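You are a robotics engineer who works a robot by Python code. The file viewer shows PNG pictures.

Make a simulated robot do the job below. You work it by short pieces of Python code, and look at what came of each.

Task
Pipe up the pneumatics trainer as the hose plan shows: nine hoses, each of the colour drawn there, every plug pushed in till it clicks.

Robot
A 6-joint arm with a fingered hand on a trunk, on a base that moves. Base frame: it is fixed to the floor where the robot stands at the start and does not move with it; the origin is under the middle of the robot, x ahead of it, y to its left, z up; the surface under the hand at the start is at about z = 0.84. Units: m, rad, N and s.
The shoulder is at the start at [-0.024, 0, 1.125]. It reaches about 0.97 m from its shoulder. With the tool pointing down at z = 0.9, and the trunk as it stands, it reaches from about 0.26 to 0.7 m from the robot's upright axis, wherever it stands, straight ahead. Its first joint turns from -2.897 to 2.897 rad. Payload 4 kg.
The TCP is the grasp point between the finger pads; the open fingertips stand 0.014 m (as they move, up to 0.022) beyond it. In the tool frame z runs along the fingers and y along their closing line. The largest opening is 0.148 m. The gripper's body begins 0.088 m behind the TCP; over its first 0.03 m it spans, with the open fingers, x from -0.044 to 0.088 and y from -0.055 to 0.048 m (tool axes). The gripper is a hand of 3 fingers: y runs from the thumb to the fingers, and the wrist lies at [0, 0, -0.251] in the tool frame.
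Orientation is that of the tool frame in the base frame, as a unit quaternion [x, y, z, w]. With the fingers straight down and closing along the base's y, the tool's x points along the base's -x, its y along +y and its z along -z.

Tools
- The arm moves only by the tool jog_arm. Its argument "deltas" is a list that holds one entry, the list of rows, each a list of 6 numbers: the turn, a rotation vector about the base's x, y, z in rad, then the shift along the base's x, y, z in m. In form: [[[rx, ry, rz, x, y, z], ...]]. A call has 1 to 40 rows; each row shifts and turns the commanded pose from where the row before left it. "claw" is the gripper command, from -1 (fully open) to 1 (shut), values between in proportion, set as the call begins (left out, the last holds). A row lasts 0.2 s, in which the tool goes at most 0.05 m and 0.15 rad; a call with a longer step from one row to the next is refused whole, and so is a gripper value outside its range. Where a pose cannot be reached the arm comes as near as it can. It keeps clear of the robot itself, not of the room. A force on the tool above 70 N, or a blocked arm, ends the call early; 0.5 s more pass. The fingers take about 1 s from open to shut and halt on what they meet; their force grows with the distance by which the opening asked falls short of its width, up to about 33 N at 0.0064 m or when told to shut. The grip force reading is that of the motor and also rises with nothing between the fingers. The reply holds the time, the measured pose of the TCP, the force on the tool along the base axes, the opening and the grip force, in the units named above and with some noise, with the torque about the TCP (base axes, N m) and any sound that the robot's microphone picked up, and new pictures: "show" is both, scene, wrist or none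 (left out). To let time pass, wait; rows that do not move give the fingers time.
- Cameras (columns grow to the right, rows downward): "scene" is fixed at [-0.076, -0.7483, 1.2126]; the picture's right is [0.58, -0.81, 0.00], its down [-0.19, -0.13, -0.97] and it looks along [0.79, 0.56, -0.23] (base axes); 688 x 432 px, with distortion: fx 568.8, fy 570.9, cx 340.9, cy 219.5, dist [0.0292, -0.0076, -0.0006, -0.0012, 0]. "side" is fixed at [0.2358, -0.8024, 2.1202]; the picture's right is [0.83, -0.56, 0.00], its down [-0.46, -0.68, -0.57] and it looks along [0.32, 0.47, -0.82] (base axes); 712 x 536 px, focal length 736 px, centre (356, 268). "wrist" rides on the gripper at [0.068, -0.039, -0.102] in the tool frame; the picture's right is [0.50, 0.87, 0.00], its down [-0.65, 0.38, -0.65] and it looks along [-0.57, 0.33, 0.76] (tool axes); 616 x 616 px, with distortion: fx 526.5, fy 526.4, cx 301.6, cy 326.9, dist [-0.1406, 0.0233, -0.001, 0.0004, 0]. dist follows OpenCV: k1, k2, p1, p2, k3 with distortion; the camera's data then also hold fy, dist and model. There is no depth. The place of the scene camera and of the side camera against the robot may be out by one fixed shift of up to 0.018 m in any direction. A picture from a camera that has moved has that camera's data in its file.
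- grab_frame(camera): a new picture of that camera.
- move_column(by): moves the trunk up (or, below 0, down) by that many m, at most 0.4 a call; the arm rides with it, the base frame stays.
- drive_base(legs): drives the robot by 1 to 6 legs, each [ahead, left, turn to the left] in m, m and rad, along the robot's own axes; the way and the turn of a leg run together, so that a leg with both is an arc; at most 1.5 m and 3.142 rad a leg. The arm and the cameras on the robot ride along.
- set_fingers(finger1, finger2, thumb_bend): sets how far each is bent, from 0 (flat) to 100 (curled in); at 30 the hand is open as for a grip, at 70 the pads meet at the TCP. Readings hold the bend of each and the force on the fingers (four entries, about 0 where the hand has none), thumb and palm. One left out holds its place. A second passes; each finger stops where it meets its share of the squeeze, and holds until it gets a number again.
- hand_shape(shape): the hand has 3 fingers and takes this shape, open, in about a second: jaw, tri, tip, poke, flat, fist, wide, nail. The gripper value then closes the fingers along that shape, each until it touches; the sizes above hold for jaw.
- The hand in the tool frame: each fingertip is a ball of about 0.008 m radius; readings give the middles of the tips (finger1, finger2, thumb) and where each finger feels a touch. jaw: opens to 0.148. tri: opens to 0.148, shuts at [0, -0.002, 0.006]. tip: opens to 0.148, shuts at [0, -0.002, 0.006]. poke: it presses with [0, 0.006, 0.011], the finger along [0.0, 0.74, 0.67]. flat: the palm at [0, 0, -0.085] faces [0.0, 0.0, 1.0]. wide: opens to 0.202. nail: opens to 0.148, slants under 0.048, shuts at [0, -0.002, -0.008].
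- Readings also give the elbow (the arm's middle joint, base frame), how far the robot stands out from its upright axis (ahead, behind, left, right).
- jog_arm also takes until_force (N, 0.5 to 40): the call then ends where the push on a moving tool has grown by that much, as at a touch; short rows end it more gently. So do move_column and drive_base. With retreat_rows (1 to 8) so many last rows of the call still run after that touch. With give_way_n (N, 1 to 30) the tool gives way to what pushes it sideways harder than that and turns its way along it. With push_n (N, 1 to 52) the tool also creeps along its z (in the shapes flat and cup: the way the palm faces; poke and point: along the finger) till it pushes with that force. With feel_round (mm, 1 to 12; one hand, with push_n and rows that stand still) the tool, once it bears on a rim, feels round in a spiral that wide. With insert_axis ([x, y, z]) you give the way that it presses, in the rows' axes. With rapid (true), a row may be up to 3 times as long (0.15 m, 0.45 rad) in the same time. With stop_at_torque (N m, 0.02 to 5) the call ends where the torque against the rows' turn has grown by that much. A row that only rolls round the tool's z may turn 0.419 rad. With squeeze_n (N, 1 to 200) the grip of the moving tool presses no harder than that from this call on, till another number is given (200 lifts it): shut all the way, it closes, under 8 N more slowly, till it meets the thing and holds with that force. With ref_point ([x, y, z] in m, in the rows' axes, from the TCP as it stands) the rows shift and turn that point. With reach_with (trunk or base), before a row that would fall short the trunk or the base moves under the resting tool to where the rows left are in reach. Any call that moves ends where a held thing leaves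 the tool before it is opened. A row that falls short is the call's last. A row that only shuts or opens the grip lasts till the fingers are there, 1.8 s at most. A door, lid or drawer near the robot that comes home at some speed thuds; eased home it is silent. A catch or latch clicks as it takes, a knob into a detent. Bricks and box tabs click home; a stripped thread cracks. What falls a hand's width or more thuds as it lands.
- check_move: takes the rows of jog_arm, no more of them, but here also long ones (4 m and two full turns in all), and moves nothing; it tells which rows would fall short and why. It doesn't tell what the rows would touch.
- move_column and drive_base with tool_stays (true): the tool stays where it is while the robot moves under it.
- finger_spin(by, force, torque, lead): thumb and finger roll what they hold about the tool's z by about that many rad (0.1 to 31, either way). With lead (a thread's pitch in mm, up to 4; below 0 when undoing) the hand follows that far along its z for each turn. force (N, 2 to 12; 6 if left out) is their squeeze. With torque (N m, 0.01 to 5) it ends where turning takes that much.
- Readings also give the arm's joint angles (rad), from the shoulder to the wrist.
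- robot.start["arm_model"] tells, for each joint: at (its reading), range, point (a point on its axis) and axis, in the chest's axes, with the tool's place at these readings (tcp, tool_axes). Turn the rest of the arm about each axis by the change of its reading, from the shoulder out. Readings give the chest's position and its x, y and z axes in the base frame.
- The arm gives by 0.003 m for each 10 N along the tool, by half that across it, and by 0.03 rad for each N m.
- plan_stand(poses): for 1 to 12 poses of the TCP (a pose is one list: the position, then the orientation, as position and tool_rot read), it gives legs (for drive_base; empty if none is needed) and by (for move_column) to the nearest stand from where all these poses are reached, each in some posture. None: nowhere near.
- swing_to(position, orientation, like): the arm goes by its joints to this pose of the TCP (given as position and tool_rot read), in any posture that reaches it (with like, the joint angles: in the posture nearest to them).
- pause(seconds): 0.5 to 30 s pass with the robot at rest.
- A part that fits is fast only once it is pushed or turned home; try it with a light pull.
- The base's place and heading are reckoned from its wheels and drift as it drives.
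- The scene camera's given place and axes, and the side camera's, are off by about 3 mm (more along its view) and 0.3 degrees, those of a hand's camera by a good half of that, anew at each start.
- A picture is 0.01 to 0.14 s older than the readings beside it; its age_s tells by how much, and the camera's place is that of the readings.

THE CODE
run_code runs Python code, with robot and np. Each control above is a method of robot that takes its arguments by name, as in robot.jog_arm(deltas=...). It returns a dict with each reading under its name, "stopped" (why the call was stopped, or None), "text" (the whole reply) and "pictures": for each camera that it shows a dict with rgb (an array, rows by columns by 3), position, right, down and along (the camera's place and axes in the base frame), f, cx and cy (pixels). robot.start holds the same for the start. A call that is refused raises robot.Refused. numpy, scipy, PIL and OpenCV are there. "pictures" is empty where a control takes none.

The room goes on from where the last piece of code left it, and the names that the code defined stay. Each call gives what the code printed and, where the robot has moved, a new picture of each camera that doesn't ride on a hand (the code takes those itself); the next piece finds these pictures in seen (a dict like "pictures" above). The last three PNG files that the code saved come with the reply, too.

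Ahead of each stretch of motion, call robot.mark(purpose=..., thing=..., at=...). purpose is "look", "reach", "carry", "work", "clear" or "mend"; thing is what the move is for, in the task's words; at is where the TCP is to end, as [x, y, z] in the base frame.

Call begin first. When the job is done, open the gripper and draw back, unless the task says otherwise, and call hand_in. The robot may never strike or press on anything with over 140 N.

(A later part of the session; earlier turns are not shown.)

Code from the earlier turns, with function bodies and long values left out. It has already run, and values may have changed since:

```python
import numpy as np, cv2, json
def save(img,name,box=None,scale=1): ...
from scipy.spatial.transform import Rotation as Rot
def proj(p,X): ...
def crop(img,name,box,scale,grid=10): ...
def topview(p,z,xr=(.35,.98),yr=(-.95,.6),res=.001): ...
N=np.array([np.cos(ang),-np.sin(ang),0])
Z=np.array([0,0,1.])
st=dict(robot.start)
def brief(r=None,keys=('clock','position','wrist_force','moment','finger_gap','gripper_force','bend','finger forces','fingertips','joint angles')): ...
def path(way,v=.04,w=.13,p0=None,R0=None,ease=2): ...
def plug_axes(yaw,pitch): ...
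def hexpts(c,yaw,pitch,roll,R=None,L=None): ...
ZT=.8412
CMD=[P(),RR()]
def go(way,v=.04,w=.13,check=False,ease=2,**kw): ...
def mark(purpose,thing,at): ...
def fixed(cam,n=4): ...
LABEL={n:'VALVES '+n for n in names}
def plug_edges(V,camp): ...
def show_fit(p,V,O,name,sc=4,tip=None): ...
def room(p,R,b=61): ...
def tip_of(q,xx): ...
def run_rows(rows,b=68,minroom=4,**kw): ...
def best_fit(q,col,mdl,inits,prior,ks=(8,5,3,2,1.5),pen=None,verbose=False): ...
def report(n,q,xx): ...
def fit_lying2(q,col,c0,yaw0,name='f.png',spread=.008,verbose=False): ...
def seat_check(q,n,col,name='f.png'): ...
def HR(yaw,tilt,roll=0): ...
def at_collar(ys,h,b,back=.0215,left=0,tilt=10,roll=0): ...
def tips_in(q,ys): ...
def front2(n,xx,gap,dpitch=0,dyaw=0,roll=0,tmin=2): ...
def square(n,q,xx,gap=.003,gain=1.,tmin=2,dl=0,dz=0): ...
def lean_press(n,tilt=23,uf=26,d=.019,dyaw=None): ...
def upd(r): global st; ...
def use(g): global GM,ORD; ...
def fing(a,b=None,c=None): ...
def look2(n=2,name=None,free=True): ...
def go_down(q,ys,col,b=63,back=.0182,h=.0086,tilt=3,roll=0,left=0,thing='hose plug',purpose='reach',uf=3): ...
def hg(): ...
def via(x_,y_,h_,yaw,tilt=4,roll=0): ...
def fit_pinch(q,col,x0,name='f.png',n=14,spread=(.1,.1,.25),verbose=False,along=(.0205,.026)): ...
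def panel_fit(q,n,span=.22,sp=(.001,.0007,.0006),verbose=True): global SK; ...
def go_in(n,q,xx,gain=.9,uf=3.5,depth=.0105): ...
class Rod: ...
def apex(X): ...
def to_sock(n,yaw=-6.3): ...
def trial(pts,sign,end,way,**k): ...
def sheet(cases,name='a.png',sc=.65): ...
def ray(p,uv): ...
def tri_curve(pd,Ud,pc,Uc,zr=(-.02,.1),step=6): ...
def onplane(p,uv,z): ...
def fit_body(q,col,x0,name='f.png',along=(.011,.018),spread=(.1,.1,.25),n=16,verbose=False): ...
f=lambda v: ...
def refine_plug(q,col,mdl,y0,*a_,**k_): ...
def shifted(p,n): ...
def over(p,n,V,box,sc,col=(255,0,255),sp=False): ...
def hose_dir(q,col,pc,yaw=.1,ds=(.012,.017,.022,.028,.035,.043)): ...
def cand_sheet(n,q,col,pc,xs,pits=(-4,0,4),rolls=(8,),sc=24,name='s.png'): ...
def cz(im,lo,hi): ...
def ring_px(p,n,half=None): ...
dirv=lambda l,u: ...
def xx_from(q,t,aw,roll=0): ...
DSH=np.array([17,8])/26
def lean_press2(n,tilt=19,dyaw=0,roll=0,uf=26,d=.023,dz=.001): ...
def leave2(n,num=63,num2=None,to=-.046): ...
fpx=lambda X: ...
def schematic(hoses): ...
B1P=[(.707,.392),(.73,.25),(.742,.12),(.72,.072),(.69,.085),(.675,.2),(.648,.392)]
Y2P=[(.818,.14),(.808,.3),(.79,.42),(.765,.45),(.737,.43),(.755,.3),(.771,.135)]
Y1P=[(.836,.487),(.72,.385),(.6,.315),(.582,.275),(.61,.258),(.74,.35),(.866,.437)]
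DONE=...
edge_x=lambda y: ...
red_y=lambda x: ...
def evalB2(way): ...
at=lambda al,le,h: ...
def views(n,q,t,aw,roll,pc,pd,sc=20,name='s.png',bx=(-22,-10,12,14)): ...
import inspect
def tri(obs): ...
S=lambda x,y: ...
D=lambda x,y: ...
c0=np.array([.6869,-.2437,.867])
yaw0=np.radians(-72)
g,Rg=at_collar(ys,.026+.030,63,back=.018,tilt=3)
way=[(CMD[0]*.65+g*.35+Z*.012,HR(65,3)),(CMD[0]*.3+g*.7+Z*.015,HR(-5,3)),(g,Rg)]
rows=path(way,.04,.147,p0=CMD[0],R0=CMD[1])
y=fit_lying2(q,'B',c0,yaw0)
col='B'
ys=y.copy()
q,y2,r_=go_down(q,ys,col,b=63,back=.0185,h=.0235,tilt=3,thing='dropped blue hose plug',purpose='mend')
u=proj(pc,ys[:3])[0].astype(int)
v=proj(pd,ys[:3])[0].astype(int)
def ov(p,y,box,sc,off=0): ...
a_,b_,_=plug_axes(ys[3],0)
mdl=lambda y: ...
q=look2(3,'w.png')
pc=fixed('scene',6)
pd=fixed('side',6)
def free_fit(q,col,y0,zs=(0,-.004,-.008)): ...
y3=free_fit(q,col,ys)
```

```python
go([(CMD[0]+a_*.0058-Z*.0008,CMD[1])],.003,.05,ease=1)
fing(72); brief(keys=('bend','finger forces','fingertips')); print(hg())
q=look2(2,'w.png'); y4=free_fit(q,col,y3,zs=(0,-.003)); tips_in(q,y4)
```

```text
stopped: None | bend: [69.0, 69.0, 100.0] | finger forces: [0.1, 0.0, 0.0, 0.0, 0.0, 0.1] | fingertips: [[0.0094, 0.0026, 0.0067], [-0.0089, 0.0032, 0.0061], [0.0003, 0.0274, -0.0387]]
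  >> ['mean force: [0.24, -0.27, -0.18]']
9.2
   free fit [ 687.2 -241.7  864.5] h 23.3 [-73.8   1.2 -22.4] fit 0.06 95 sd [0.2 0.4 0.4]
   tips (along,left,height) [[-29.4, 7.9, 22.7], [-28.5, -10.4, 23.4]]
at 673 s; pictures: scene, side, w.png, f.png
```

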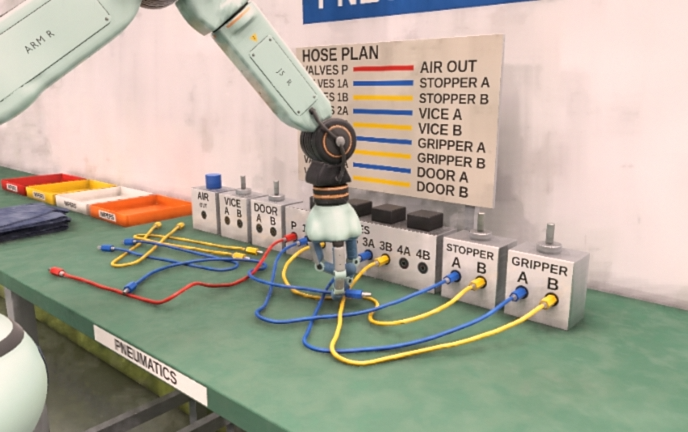

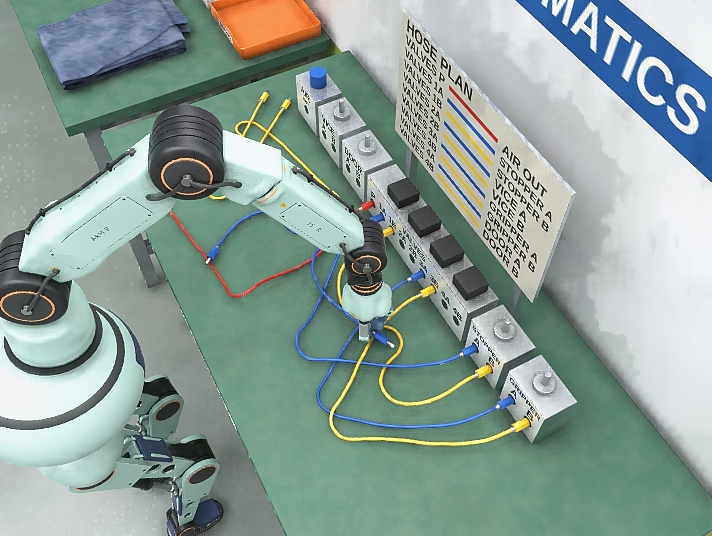

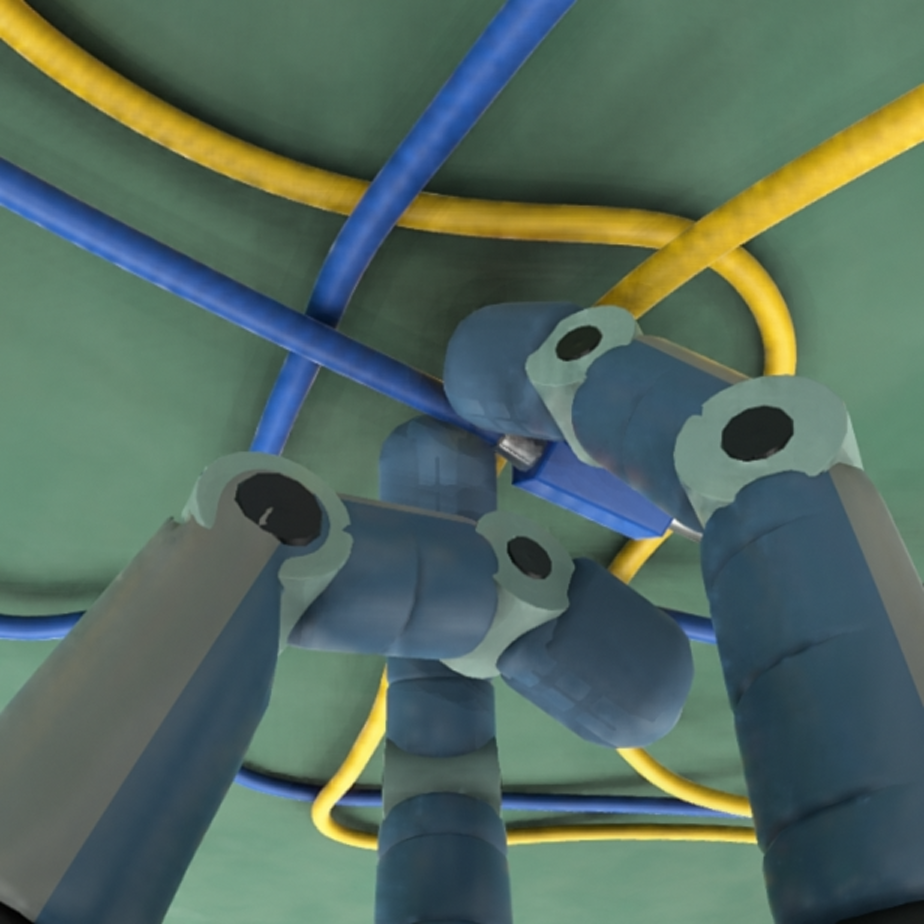

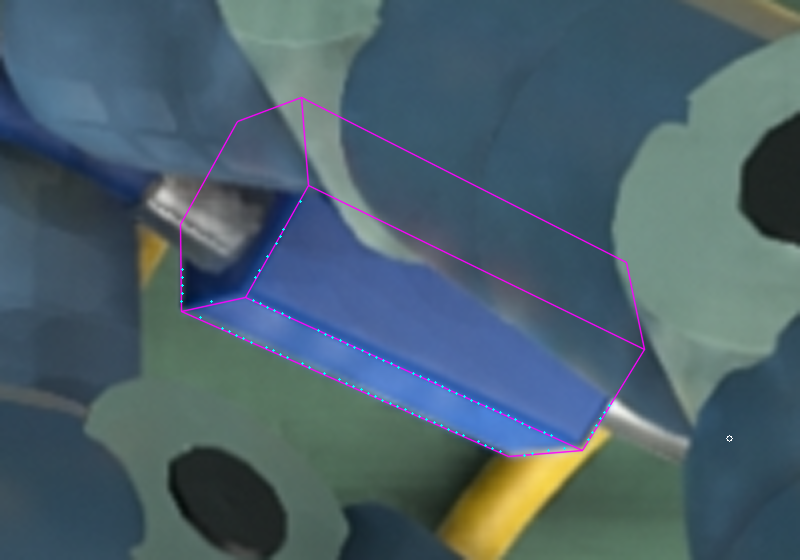

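```python
n=CUR='4A'; mid=np.array(st['fingertips'])[:2].mean(0)
xx=xx_from(q,y4[:3]+plug_axes(y4[3],y4[4])[0]*.03,plug_axes(y4[3],y4[4])[0],y4[5]); print(xx)
pe,Re=front2(n,xx,.020); mark('carry','blue plug to '+LABEL[n],pe)
way=[via(.678,-.217,.036,-73,3),via(.672,-.24,.058,-66,3),via(.635,-.30,.062,-40,3),via(.615,-.315,.060,-5,3),via(.68,-.285,.054,8,3),(pe,Re)]
r=run_rows(path(way,.022,.10,p0=CMD[0],R0=CMD[1]),b=69)
q=look2(2,'w.png'); panel_fit(q,n); x1=fit_pinch(q,col,xx,along=(.023,.031)); 
if x1 is not None: report(n,q,x1)
```

```text
[-0.0003  0.0319  0.007   0.0189  0.0345 -0.3914]
22 rows, least room 49.4 every row is in reach
stopped: None | clock: 678.2 | wrist_force: [-0.6, -0.3, -1.0] | bend: [69.0, 69.0, 100.0] | finger forces: [0.0, 0.0, 0.0, 0.0, 0.0, 0.0] | fingertips: [[0.0094, 0.0026, 0.0067], [-0.0089, 0.0032, 0.0061], [0.0004, 0.0285, -0.0376]] | joint angles: [0.51, 0.812, 0.0, 1.29, 0.096, 0.895, -0.45]
  >> ["joints allow a turn about the tool's z of: [3.316, -2.443]"]
   ring arcs {'3B': 8, 'SA': 33} shift [-1.7 -0.1  0.3]
   pinch fit: along,left,up [28.9  0.5 -0.3] yaw,pitch,roll [4.5 3.2 2.9] fit 0.1 76 cost 895 sd [0.3 0.3 0.4 0.3 0.3 0.6]
tip rel 4A [-21.5  -2.6  -2.7] meets face at [-4.3 -3.2] dir left,up deg [-4.4 -1.3] room 49.3
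   grip along,below 28.9 0.5
at 678 s; pictures: scene, side, w.png, f.png
```

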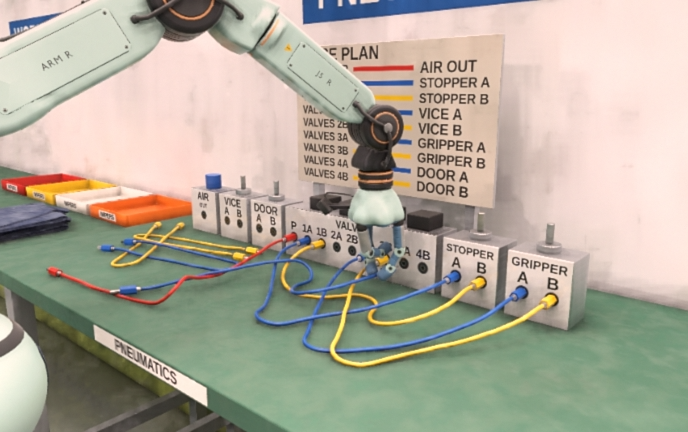

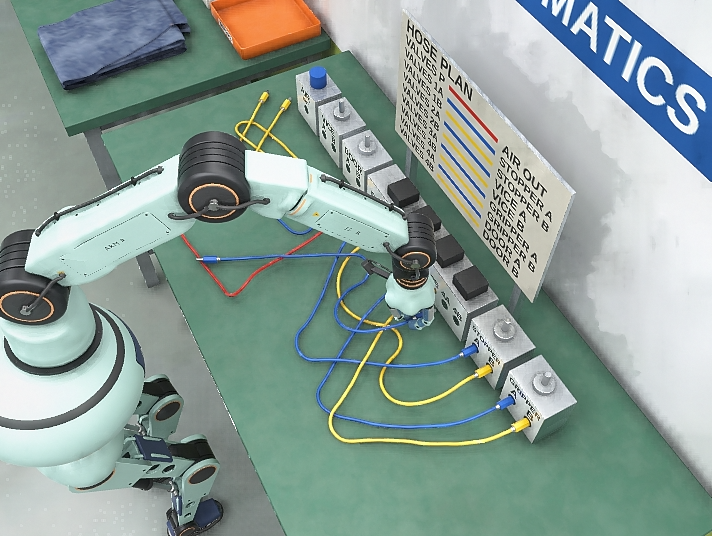

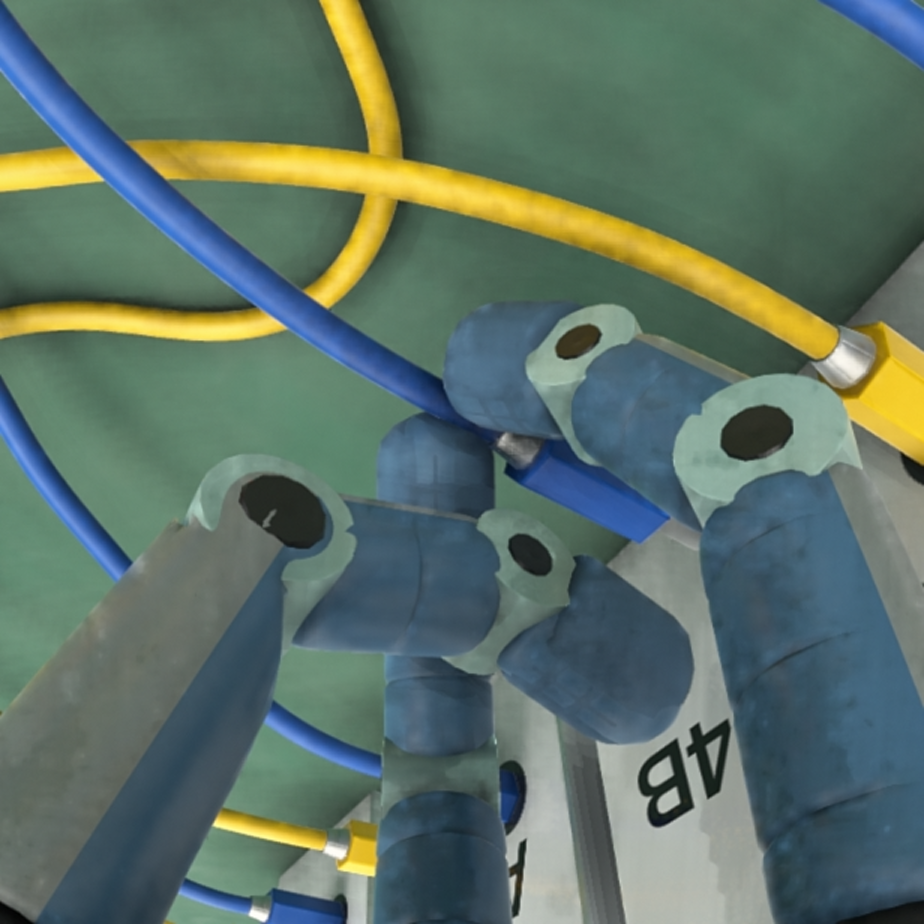

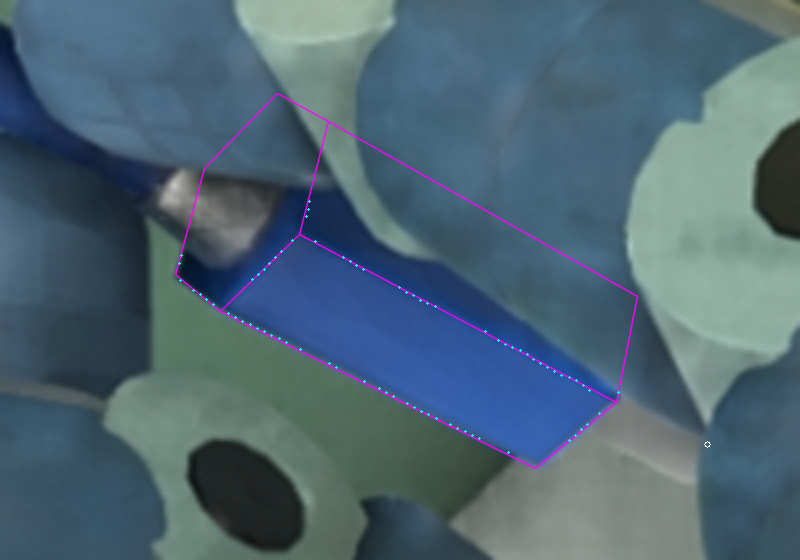

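```python
xx=x1; p1,R1=square(n,q,xx,gap=.004,gain=.85); print(room(p1,R1,69)); mark('carry','blue plug to '+LABEL[n],p1)
r=go([(p1,R1)],.008,.06); 
q=look2(2,'w.png'); panel_fit(q,n); x1=fit_pinch(q,col,xx,along=(.026,.031),n=5,spread=(.04,.04,.08)); report(n,q,x1); xx=x1
pc=fixed('scene',6); pd=fixed('side'); t,aw=tip_of(q,xx); V=views(n,q,t,aw,xx[5],pc,pd)
```

```text
(np.float64(33.0), 24)
   ring arcs {'3B': 13, '4A': 14, 'SB': 28} shift [-1.7  0.5 -0. ]
   pinch fit: along,left,up [29.   0.  -1.2] yaw,pitch,roll [4.7 1.5 1. ] fit 0.11 75 cost 938 sd [0.5 0.5 0.7 0.3 0.5 0.8]
tip rel 4A [-3.7 -1.2  1.3] meets face at [-1.3  1.4] dir left,up deg [-0.9  1.9] room 33.0
   grip along,below 29.0 1.2
   px per mm: Z [  0.2 -10.3] L [-8.8 -2.1] N [ 6.3 -2.5] tip ball at (np.int64(425), np.int64(234))
   px per mm: Z [ 1.  -5.4] L [-5.4 -7.6] N [ 8.7 -4. ] tip ball at (np.int64(414), np.int64(258))
at 680 s; pictures: scene, side, w.png, s.png, f.png
```

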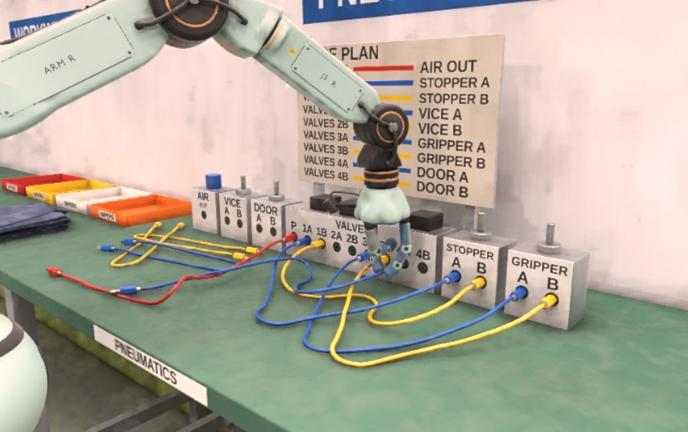

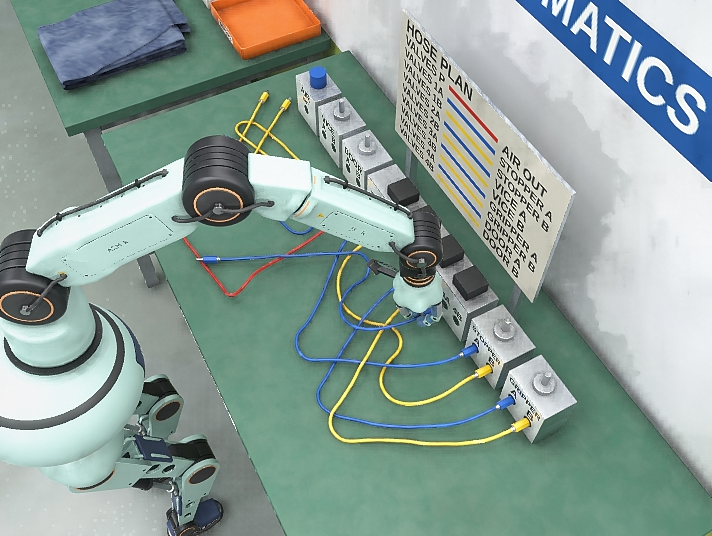

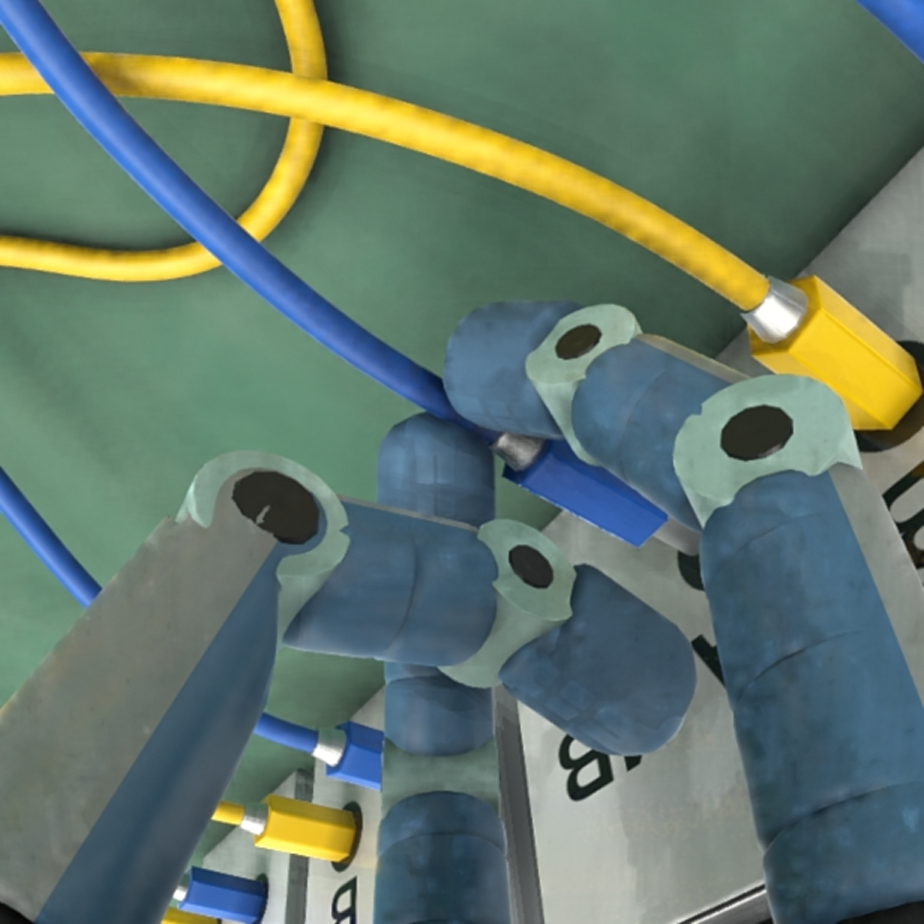

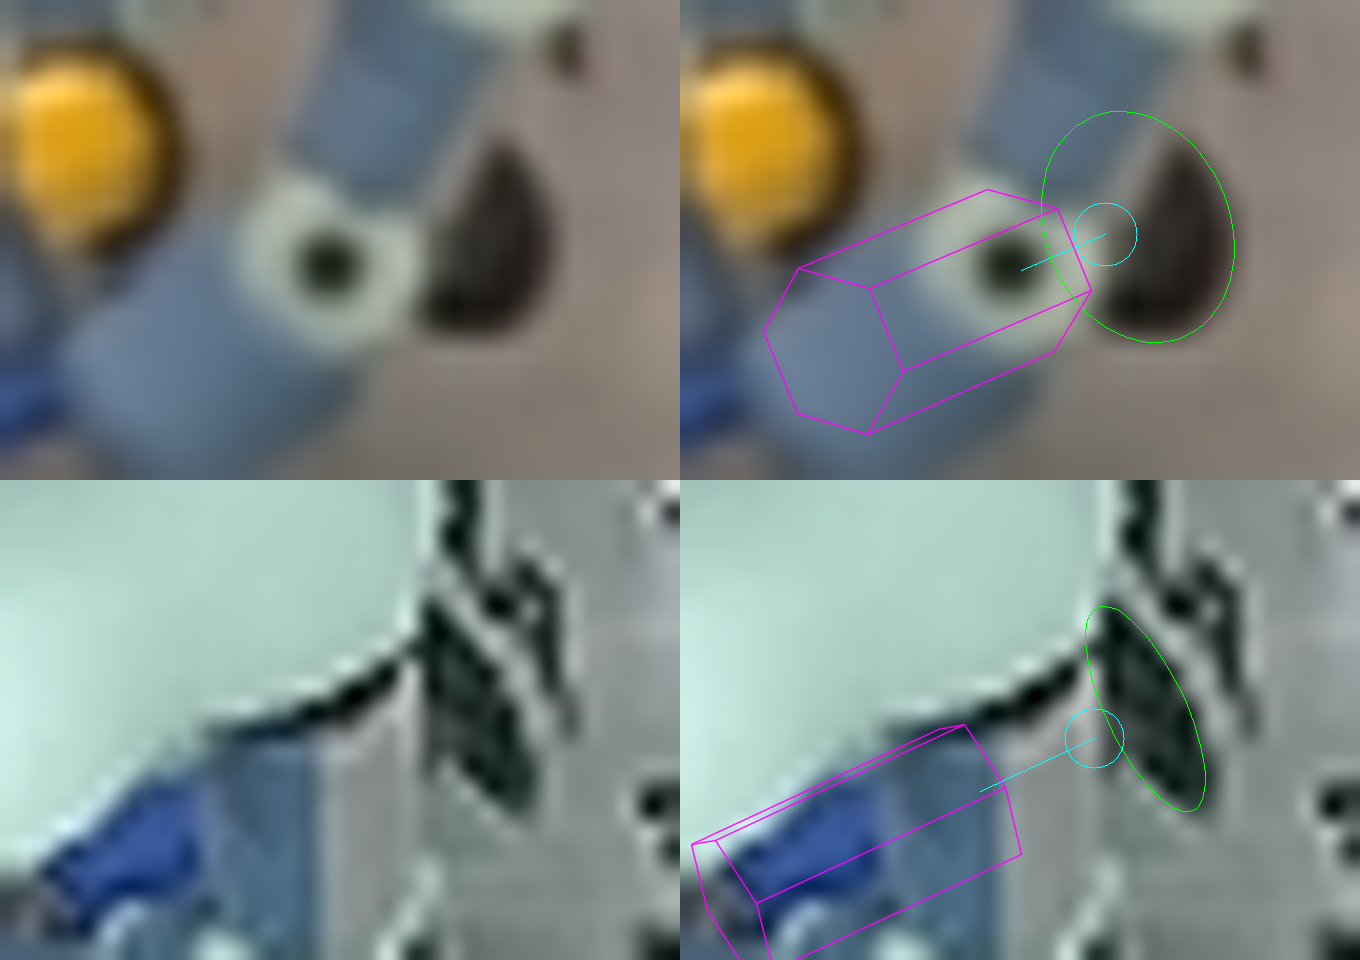

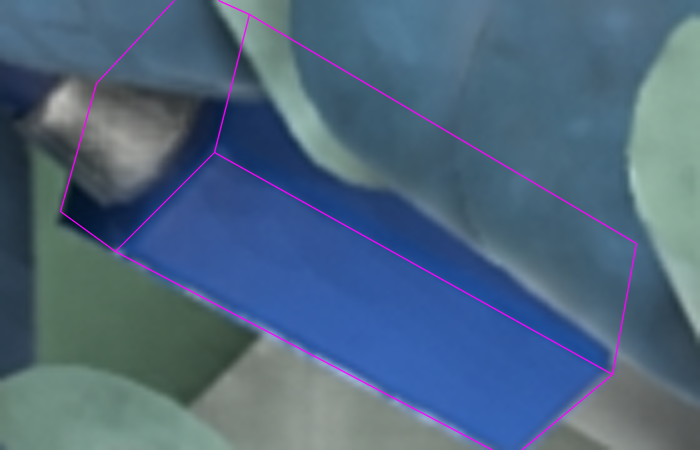

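```python
dep=go_in(n,q,xx)
q=look2(2,'w.png',free=False); x1=fit_pinch(q,col,xx,along=(.023,.031),n=5,spread=(.04,.04,.08)); report(n,q,x1)
```

```text
stopped: stopped in row 7: the force on the tool changed by as much as was asked; the commanded pose now lies on the row's line, as far along as the tool got | clock: 681.9 | wrist_force: [-2.9, 0.1, -0.4] | bend: [70.0, 70.0, 100.0] | finger forces: [0.0, 0.1, 0.1, 0.0, 0.0, 0.0] | fingertips: [[0.0082, 0.0011, 0.0054], [-0.0086, 0.0003, 0.0051], [-0.0004, 0.0278, -0.039]]
  >> ["joints allow a turn about the tool's z of: [3.491, -2.443]", "stopped in row 7: the force on the tool changed by as much as was asked; the commanded pose now lies on the row's line, as far along as the tool got"]
   tips rel [-51.5  -1.3   1. ] thumb [-27.    0.1  46.7] F(N,L,Z) [-2.9 -0.2 -0.4]
   depth by travel 7.3
   pinch fit: along,left,up [28.4  0.5 -1.2] yaw,pitch,roll [ 5.2  2.3 -4.2] fit 0.08 87 cost 948 sd [0.2 0.2 0.4 0.3 0.4 0.2]
tip rel 4A [ 6.1 -0.7  0.1] meets face at [-0.5 -0. ] dir left,up deg [-1.4  0.9] room 20.3
   grip along,below 28.4 1.3
at 682 s; pictures: scene, side, w.png, f.png
```

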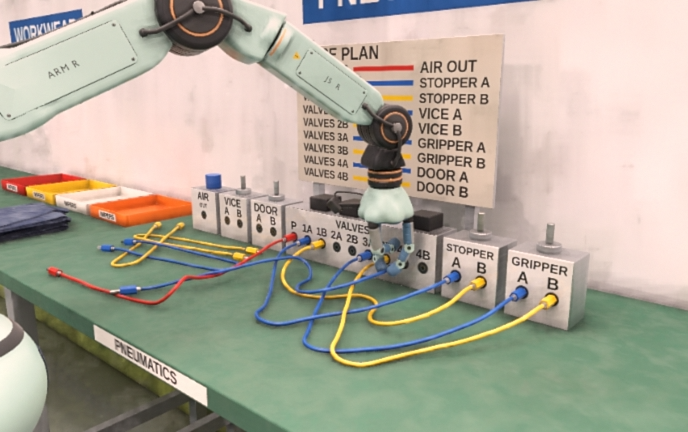

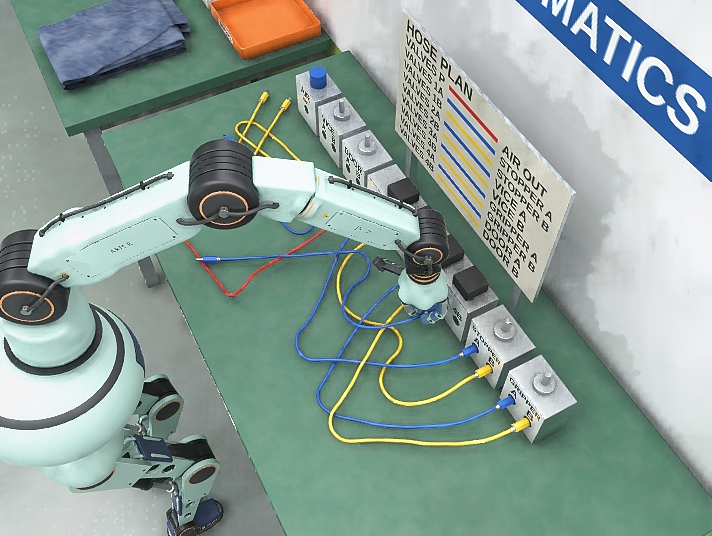

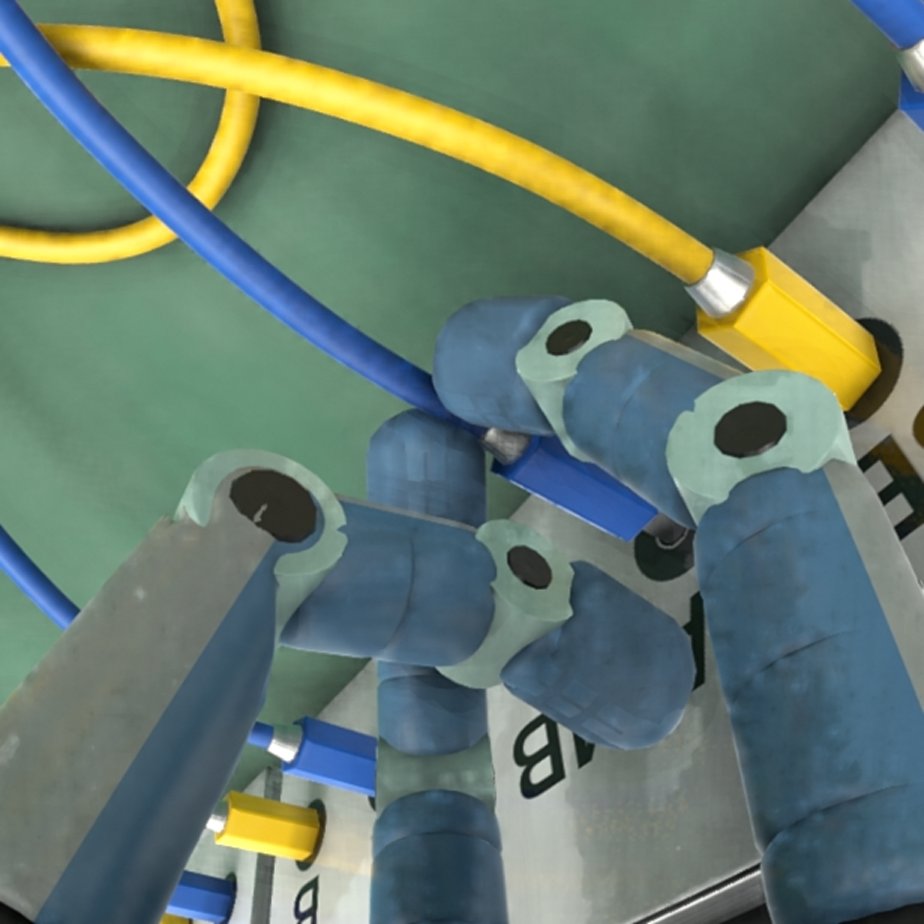

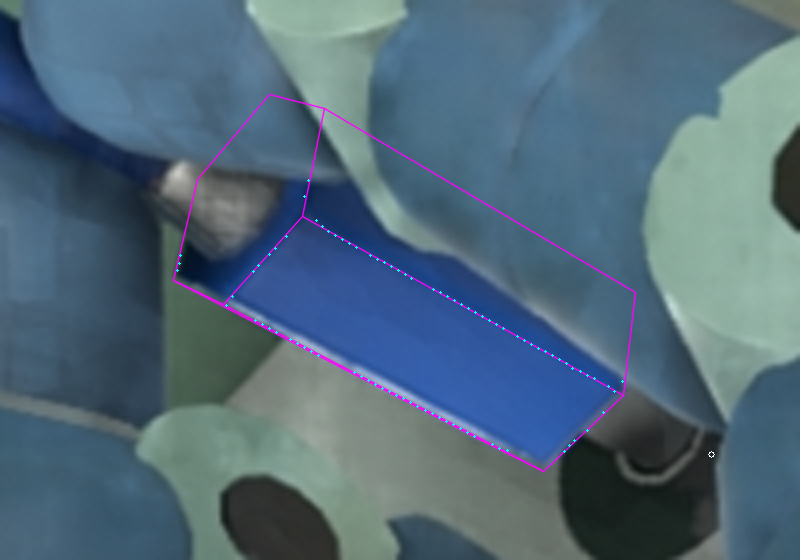

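```python
sn=lean_press(n,tilt=19,d=.027); print(sn)
q=look2(2,'w.png',free=False)
```

```text
stopped: None | clock: 685.2 | wrist_force: [-14.5, 1.2, 0.0] | bend: [72.0, 72.0, 100.0] | finger forces: [4.0, 0.1, 0.1, 0.1, 0.0, 0.0] | fingertips: [[0.0078, -0.0027, 0.0038], [-0.0099, -0.0072, 0.0028], [-0.0001, 0.0273, -0.0383]]
  >> ['touch: [[0.0061, 0.0027, 0.0055], -, -]', "joints allow a turn about the tool's z of: [3.665, -2.269]", 'heard: snap']
   tips rel [-36.5  -2.2   0. ] thumb [-19.4   0.7  49.7] F(N,L,Z) [-14.5  -0.4   0. ]
True
at 685 s; pictures: scene, side, w.png
```

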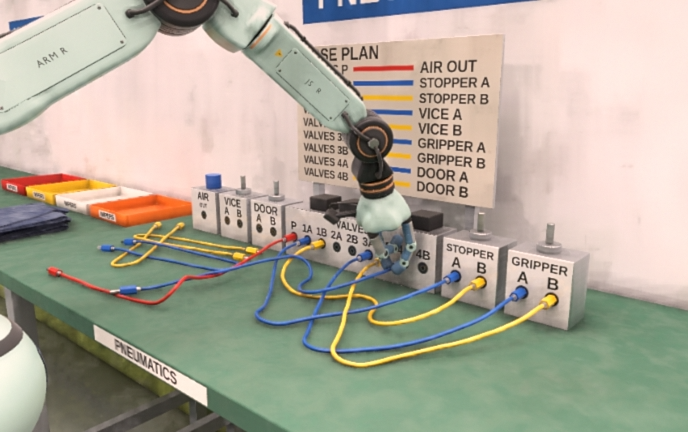

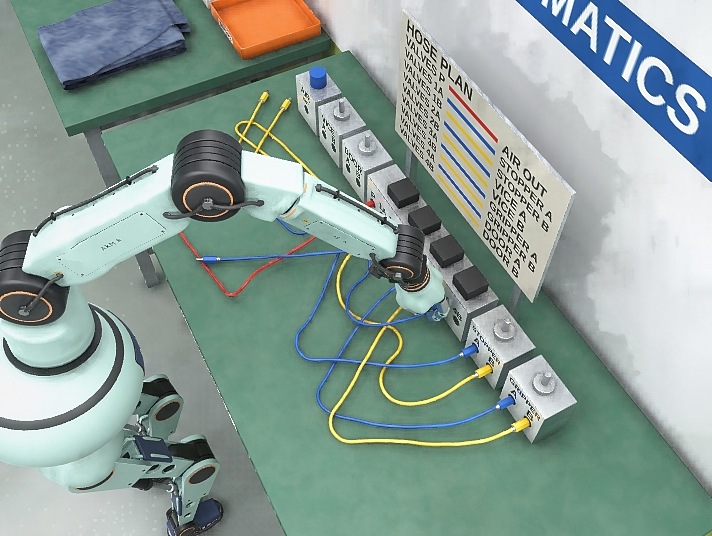

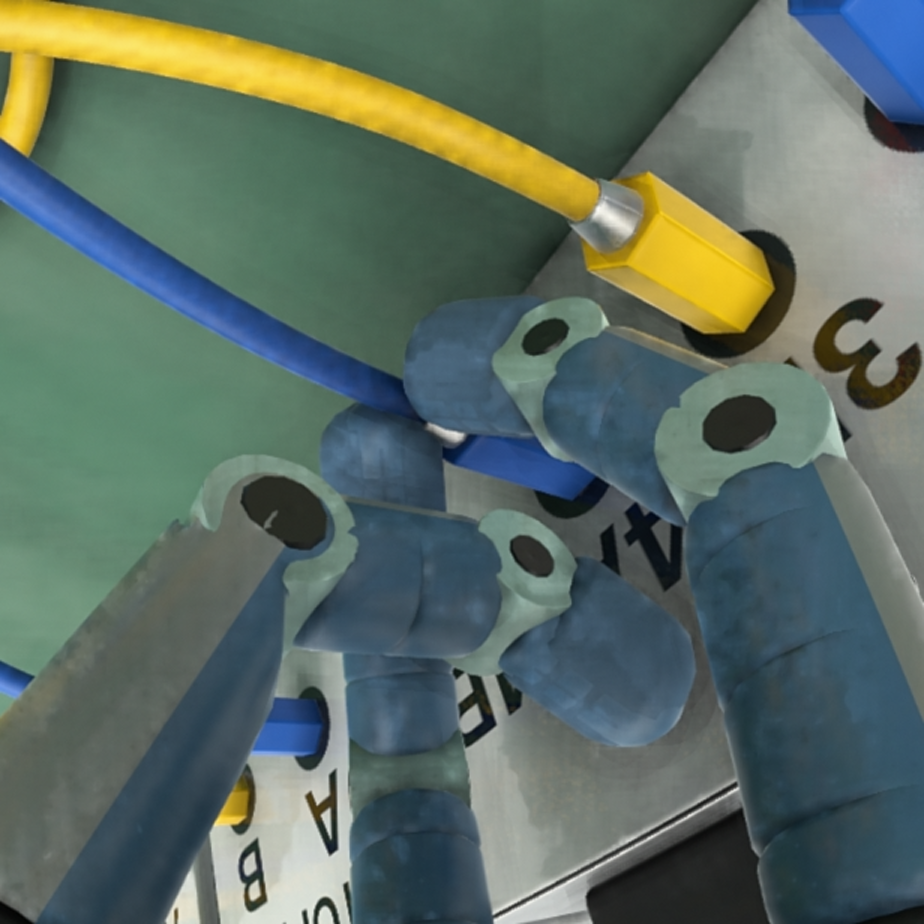

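```python
leave2(n)
try: seat_check(n,col)
except Exception as e: print(e)
pc=fixed('scene',6); pd=fixed('side',6)
save(topview(pd,ZT+.006,xr=(.4,.95),yr=(-.4,.6),res=.0008),'t.png'); save(cv2.resize(pc['rgb'][195:350,30:450],None,fx=3.4,fy=3.4,interpolation=cv2.INTER_CUBIC),'s.png')
```

```text
   tips rel [-39.6   0.5   4.2] thumb [-38.    1.5  51.4] F(N,L,Z) [ 0.9 -0.2  1.4]
[[0.0175, 0.0112, 0.0059], [-0.018, 0.01, 0.0054], [-0.0003, 0.0275, -0.0385]]
seat_check() missing 1 required positional argument: 'col'
at 688 s; pictures: scene, side, t.png, s.png
```

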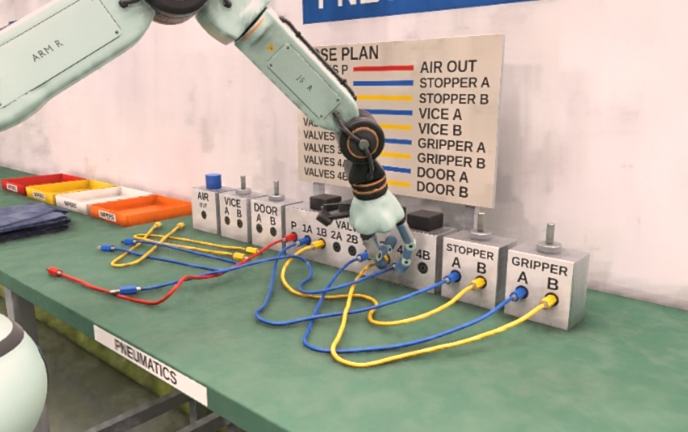

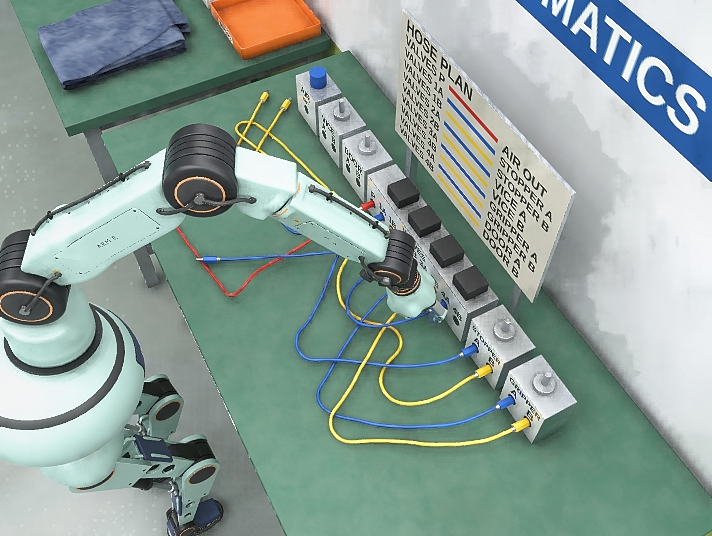

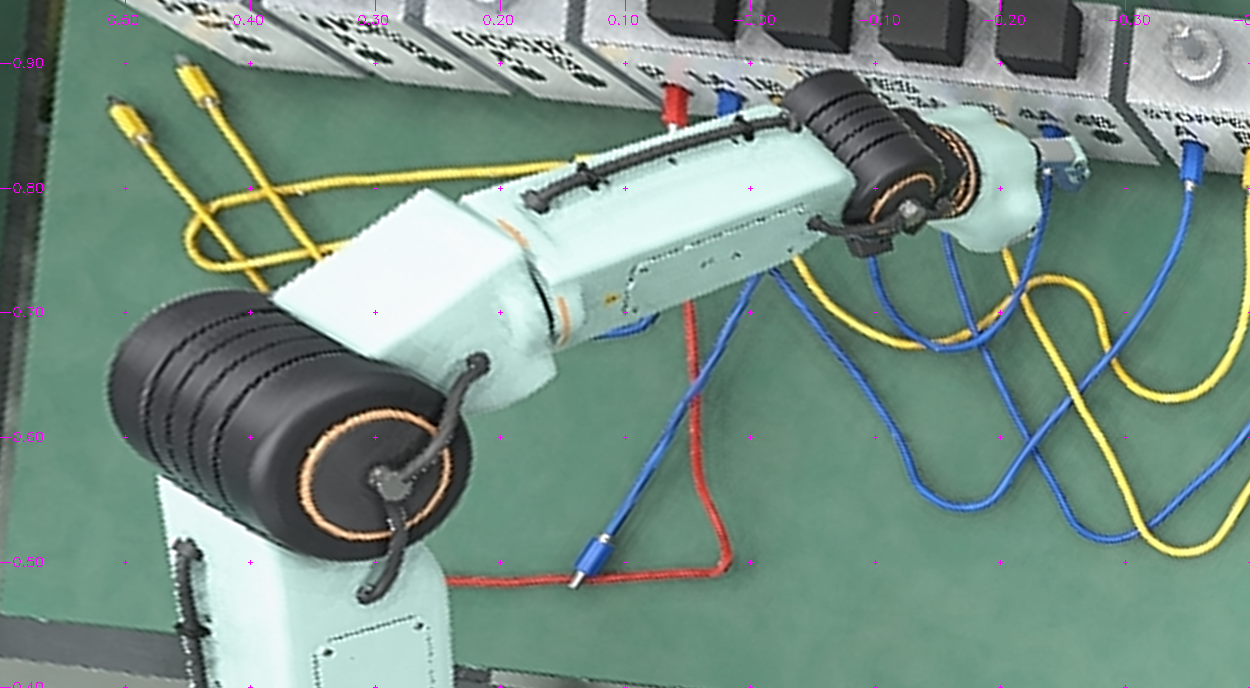

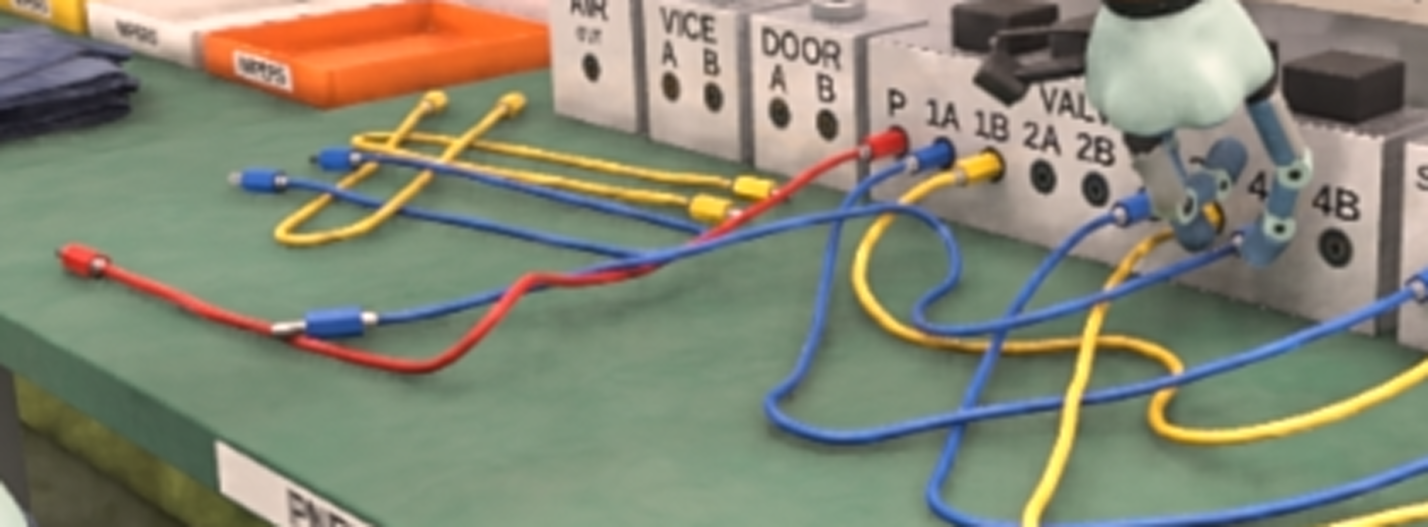

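```python
q=look2(2,'w.png'); 
try: seat_check(q,n,col)
except Exception as e: print(e)
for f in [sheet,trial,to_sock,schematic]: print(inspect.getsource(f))
print(np.round(B1P,3).tolist()); print(type(DONE), DONE if not isinstance(DONE,np.ndarray) else DONE.shape)
```

```text
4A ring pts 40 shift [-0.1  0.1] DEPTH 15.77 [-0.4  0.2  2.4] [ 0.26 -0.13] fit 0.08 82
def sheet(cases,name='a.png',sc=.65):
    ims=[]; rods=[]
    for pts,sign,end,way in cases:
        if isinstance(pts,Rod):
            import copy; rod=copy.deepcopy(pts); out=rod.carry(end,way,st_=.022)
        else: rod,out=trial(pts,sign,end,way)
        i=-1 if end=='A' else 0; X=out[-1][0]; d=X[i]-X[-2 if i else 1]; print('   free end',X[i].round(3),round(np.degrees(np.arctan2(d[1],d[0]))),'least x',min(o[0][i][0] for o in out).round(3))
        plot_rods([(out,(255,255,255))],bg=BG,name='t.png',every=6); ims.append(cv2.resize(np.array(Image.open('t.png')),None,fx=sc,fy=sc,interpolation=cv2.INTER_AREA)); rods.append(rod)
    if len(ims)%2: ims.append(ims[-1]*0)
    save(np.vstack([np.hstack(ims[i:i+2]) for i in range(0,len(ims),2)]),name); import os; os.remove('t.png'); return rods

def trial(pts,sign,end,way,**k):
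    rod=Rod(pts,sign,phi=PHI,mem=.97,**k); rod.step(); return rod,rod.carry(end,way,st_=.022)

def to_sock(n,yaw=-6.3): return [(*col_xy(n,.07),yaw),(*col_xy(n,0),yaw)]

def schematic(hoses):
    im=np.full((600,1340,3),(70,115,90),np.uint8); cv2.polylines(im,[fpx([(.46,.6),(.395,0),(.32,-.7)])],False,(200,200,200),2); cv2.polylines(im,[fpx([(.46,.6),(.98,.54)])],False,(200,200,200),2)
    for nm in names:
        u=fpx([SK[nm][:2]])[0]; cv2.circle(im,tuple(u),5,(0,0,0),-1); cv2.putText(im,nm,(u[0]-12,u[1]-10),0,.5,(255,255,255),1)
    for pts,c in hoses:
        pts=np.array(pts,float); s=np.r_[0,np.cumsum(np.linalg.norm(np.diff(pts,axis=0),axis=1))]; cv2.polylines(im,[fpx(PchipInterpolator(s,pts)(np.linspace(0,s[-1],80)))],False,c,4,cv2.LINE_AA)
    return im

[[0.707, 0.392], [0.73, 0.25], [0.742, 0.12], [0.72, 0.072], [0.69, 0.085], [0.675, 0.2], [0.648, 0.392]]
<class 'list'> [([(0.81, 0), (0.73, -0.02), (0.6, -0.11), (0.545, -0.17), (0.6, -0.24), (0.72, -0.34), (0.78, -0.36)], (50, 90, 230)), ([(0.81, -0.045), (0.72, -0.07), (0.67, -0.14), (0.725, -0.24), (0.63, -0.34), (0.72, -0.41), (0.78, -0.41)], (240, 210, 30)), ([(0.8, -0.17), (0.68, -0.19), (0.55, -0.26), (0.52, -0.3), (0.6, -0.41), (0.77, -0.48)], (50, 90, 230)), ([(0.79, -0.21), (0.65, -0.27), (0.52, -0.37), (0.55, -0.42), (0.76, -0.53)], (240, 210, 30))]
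at 688 s; pictures: w.png, f.png
```

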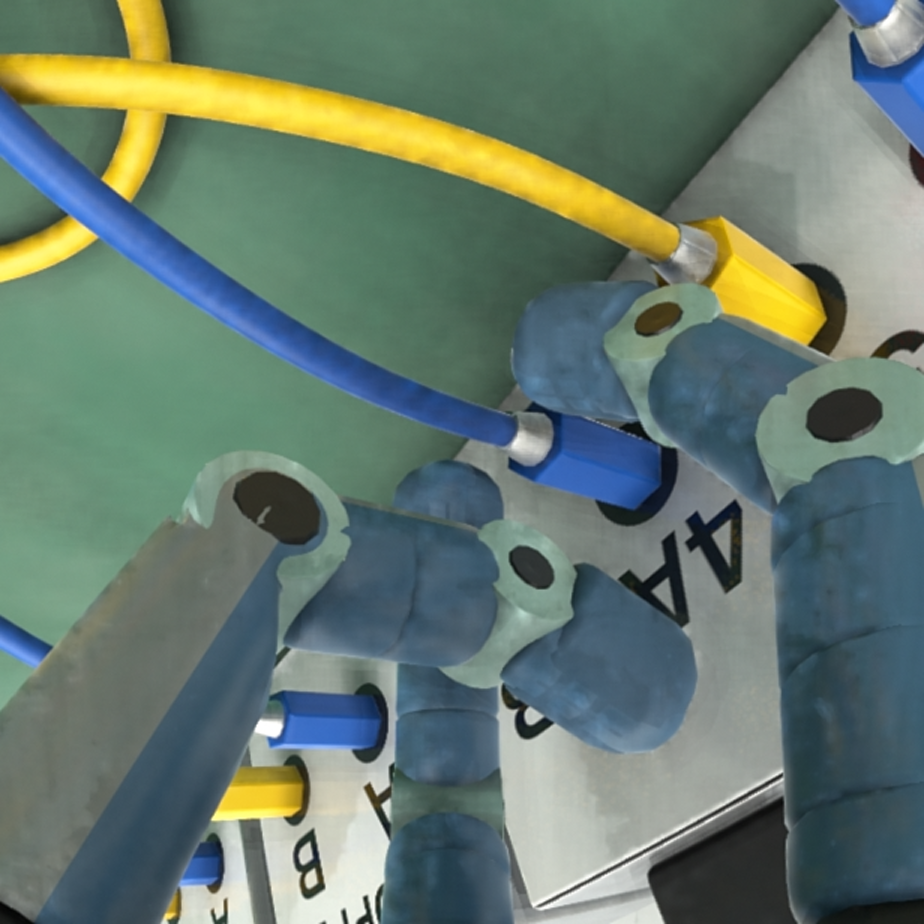

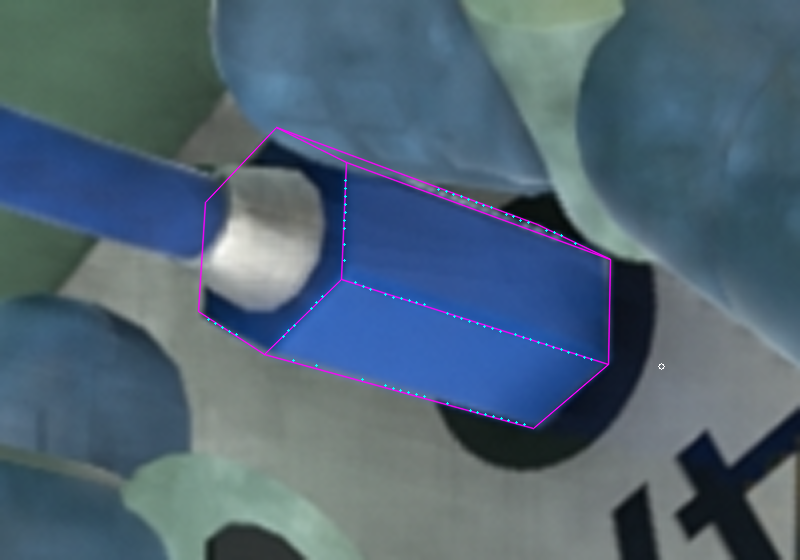

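```python
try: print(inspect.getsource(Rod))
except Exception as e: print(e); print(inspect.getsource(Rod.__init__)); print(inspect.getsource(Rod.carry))
print(np.round(Y1P,3).tolist(),np.round(Y2P,3).tolist())
w1=[(.76,.33,50),(.79,.18,10),(.77,0.,-15),(.72,-.10,-15)]+to_sock('2A')
w2=[(.74,.30,60),(.74,.10,0),(.70,-.10,-40),(.66,-.13,-15)]+to_sock('2A')
try:
    rods=sheet([(B1P,1,'A',w1),(B1P,1,'A',w2),(B1P,-1,'A',w1),(B1P,-1,'A',w2)])
except Exception as e: print('err',e)
```

```text
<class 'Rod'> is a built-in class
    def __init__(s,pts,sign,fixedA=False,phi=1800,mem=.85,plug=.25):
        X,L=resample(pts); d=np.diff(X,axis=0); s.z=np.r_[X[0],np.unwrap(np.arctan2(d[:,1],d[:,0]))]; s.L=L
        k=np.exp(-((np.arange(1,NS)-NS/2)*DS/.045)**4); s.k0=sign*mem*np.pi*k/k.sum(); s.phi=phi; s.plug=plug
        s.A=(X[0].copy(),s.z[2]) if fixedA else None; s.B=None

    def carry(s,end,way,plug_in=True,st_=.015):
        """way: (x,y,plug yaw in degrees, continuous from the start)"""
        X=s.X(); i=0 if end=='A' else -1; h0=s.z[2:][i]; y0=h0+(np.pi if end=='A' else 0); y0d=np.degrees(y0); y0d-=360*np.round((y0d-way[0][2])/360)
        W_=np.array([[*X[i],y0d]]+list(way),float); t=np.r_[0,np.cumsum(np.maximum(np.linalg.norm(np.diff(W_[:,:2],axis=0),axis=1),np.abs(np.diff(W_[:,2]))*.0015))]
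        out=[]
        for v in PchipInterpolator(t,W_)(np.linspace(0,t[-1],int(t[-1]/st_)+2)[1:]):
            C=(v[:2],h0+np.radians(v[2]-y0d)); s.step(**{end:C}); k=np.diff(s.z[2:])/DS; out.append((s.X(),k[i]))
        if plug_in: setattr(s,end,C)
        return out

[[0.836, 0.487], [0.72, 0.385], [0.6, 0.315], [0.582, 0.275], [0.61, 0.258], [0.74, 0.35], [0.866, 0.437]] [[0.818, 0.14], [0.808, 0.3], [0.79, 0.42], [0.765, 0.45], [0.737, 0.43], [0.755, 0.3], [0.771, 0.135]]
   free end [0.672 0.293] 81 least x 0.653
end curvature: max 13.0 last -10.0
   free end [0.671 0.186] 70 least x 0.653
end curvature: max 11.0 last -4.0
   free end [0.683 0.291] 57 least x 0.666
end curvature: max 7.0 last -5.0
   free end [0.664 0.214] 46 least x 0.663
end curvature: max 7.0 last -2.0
at 688 s; pictures: a.png
```

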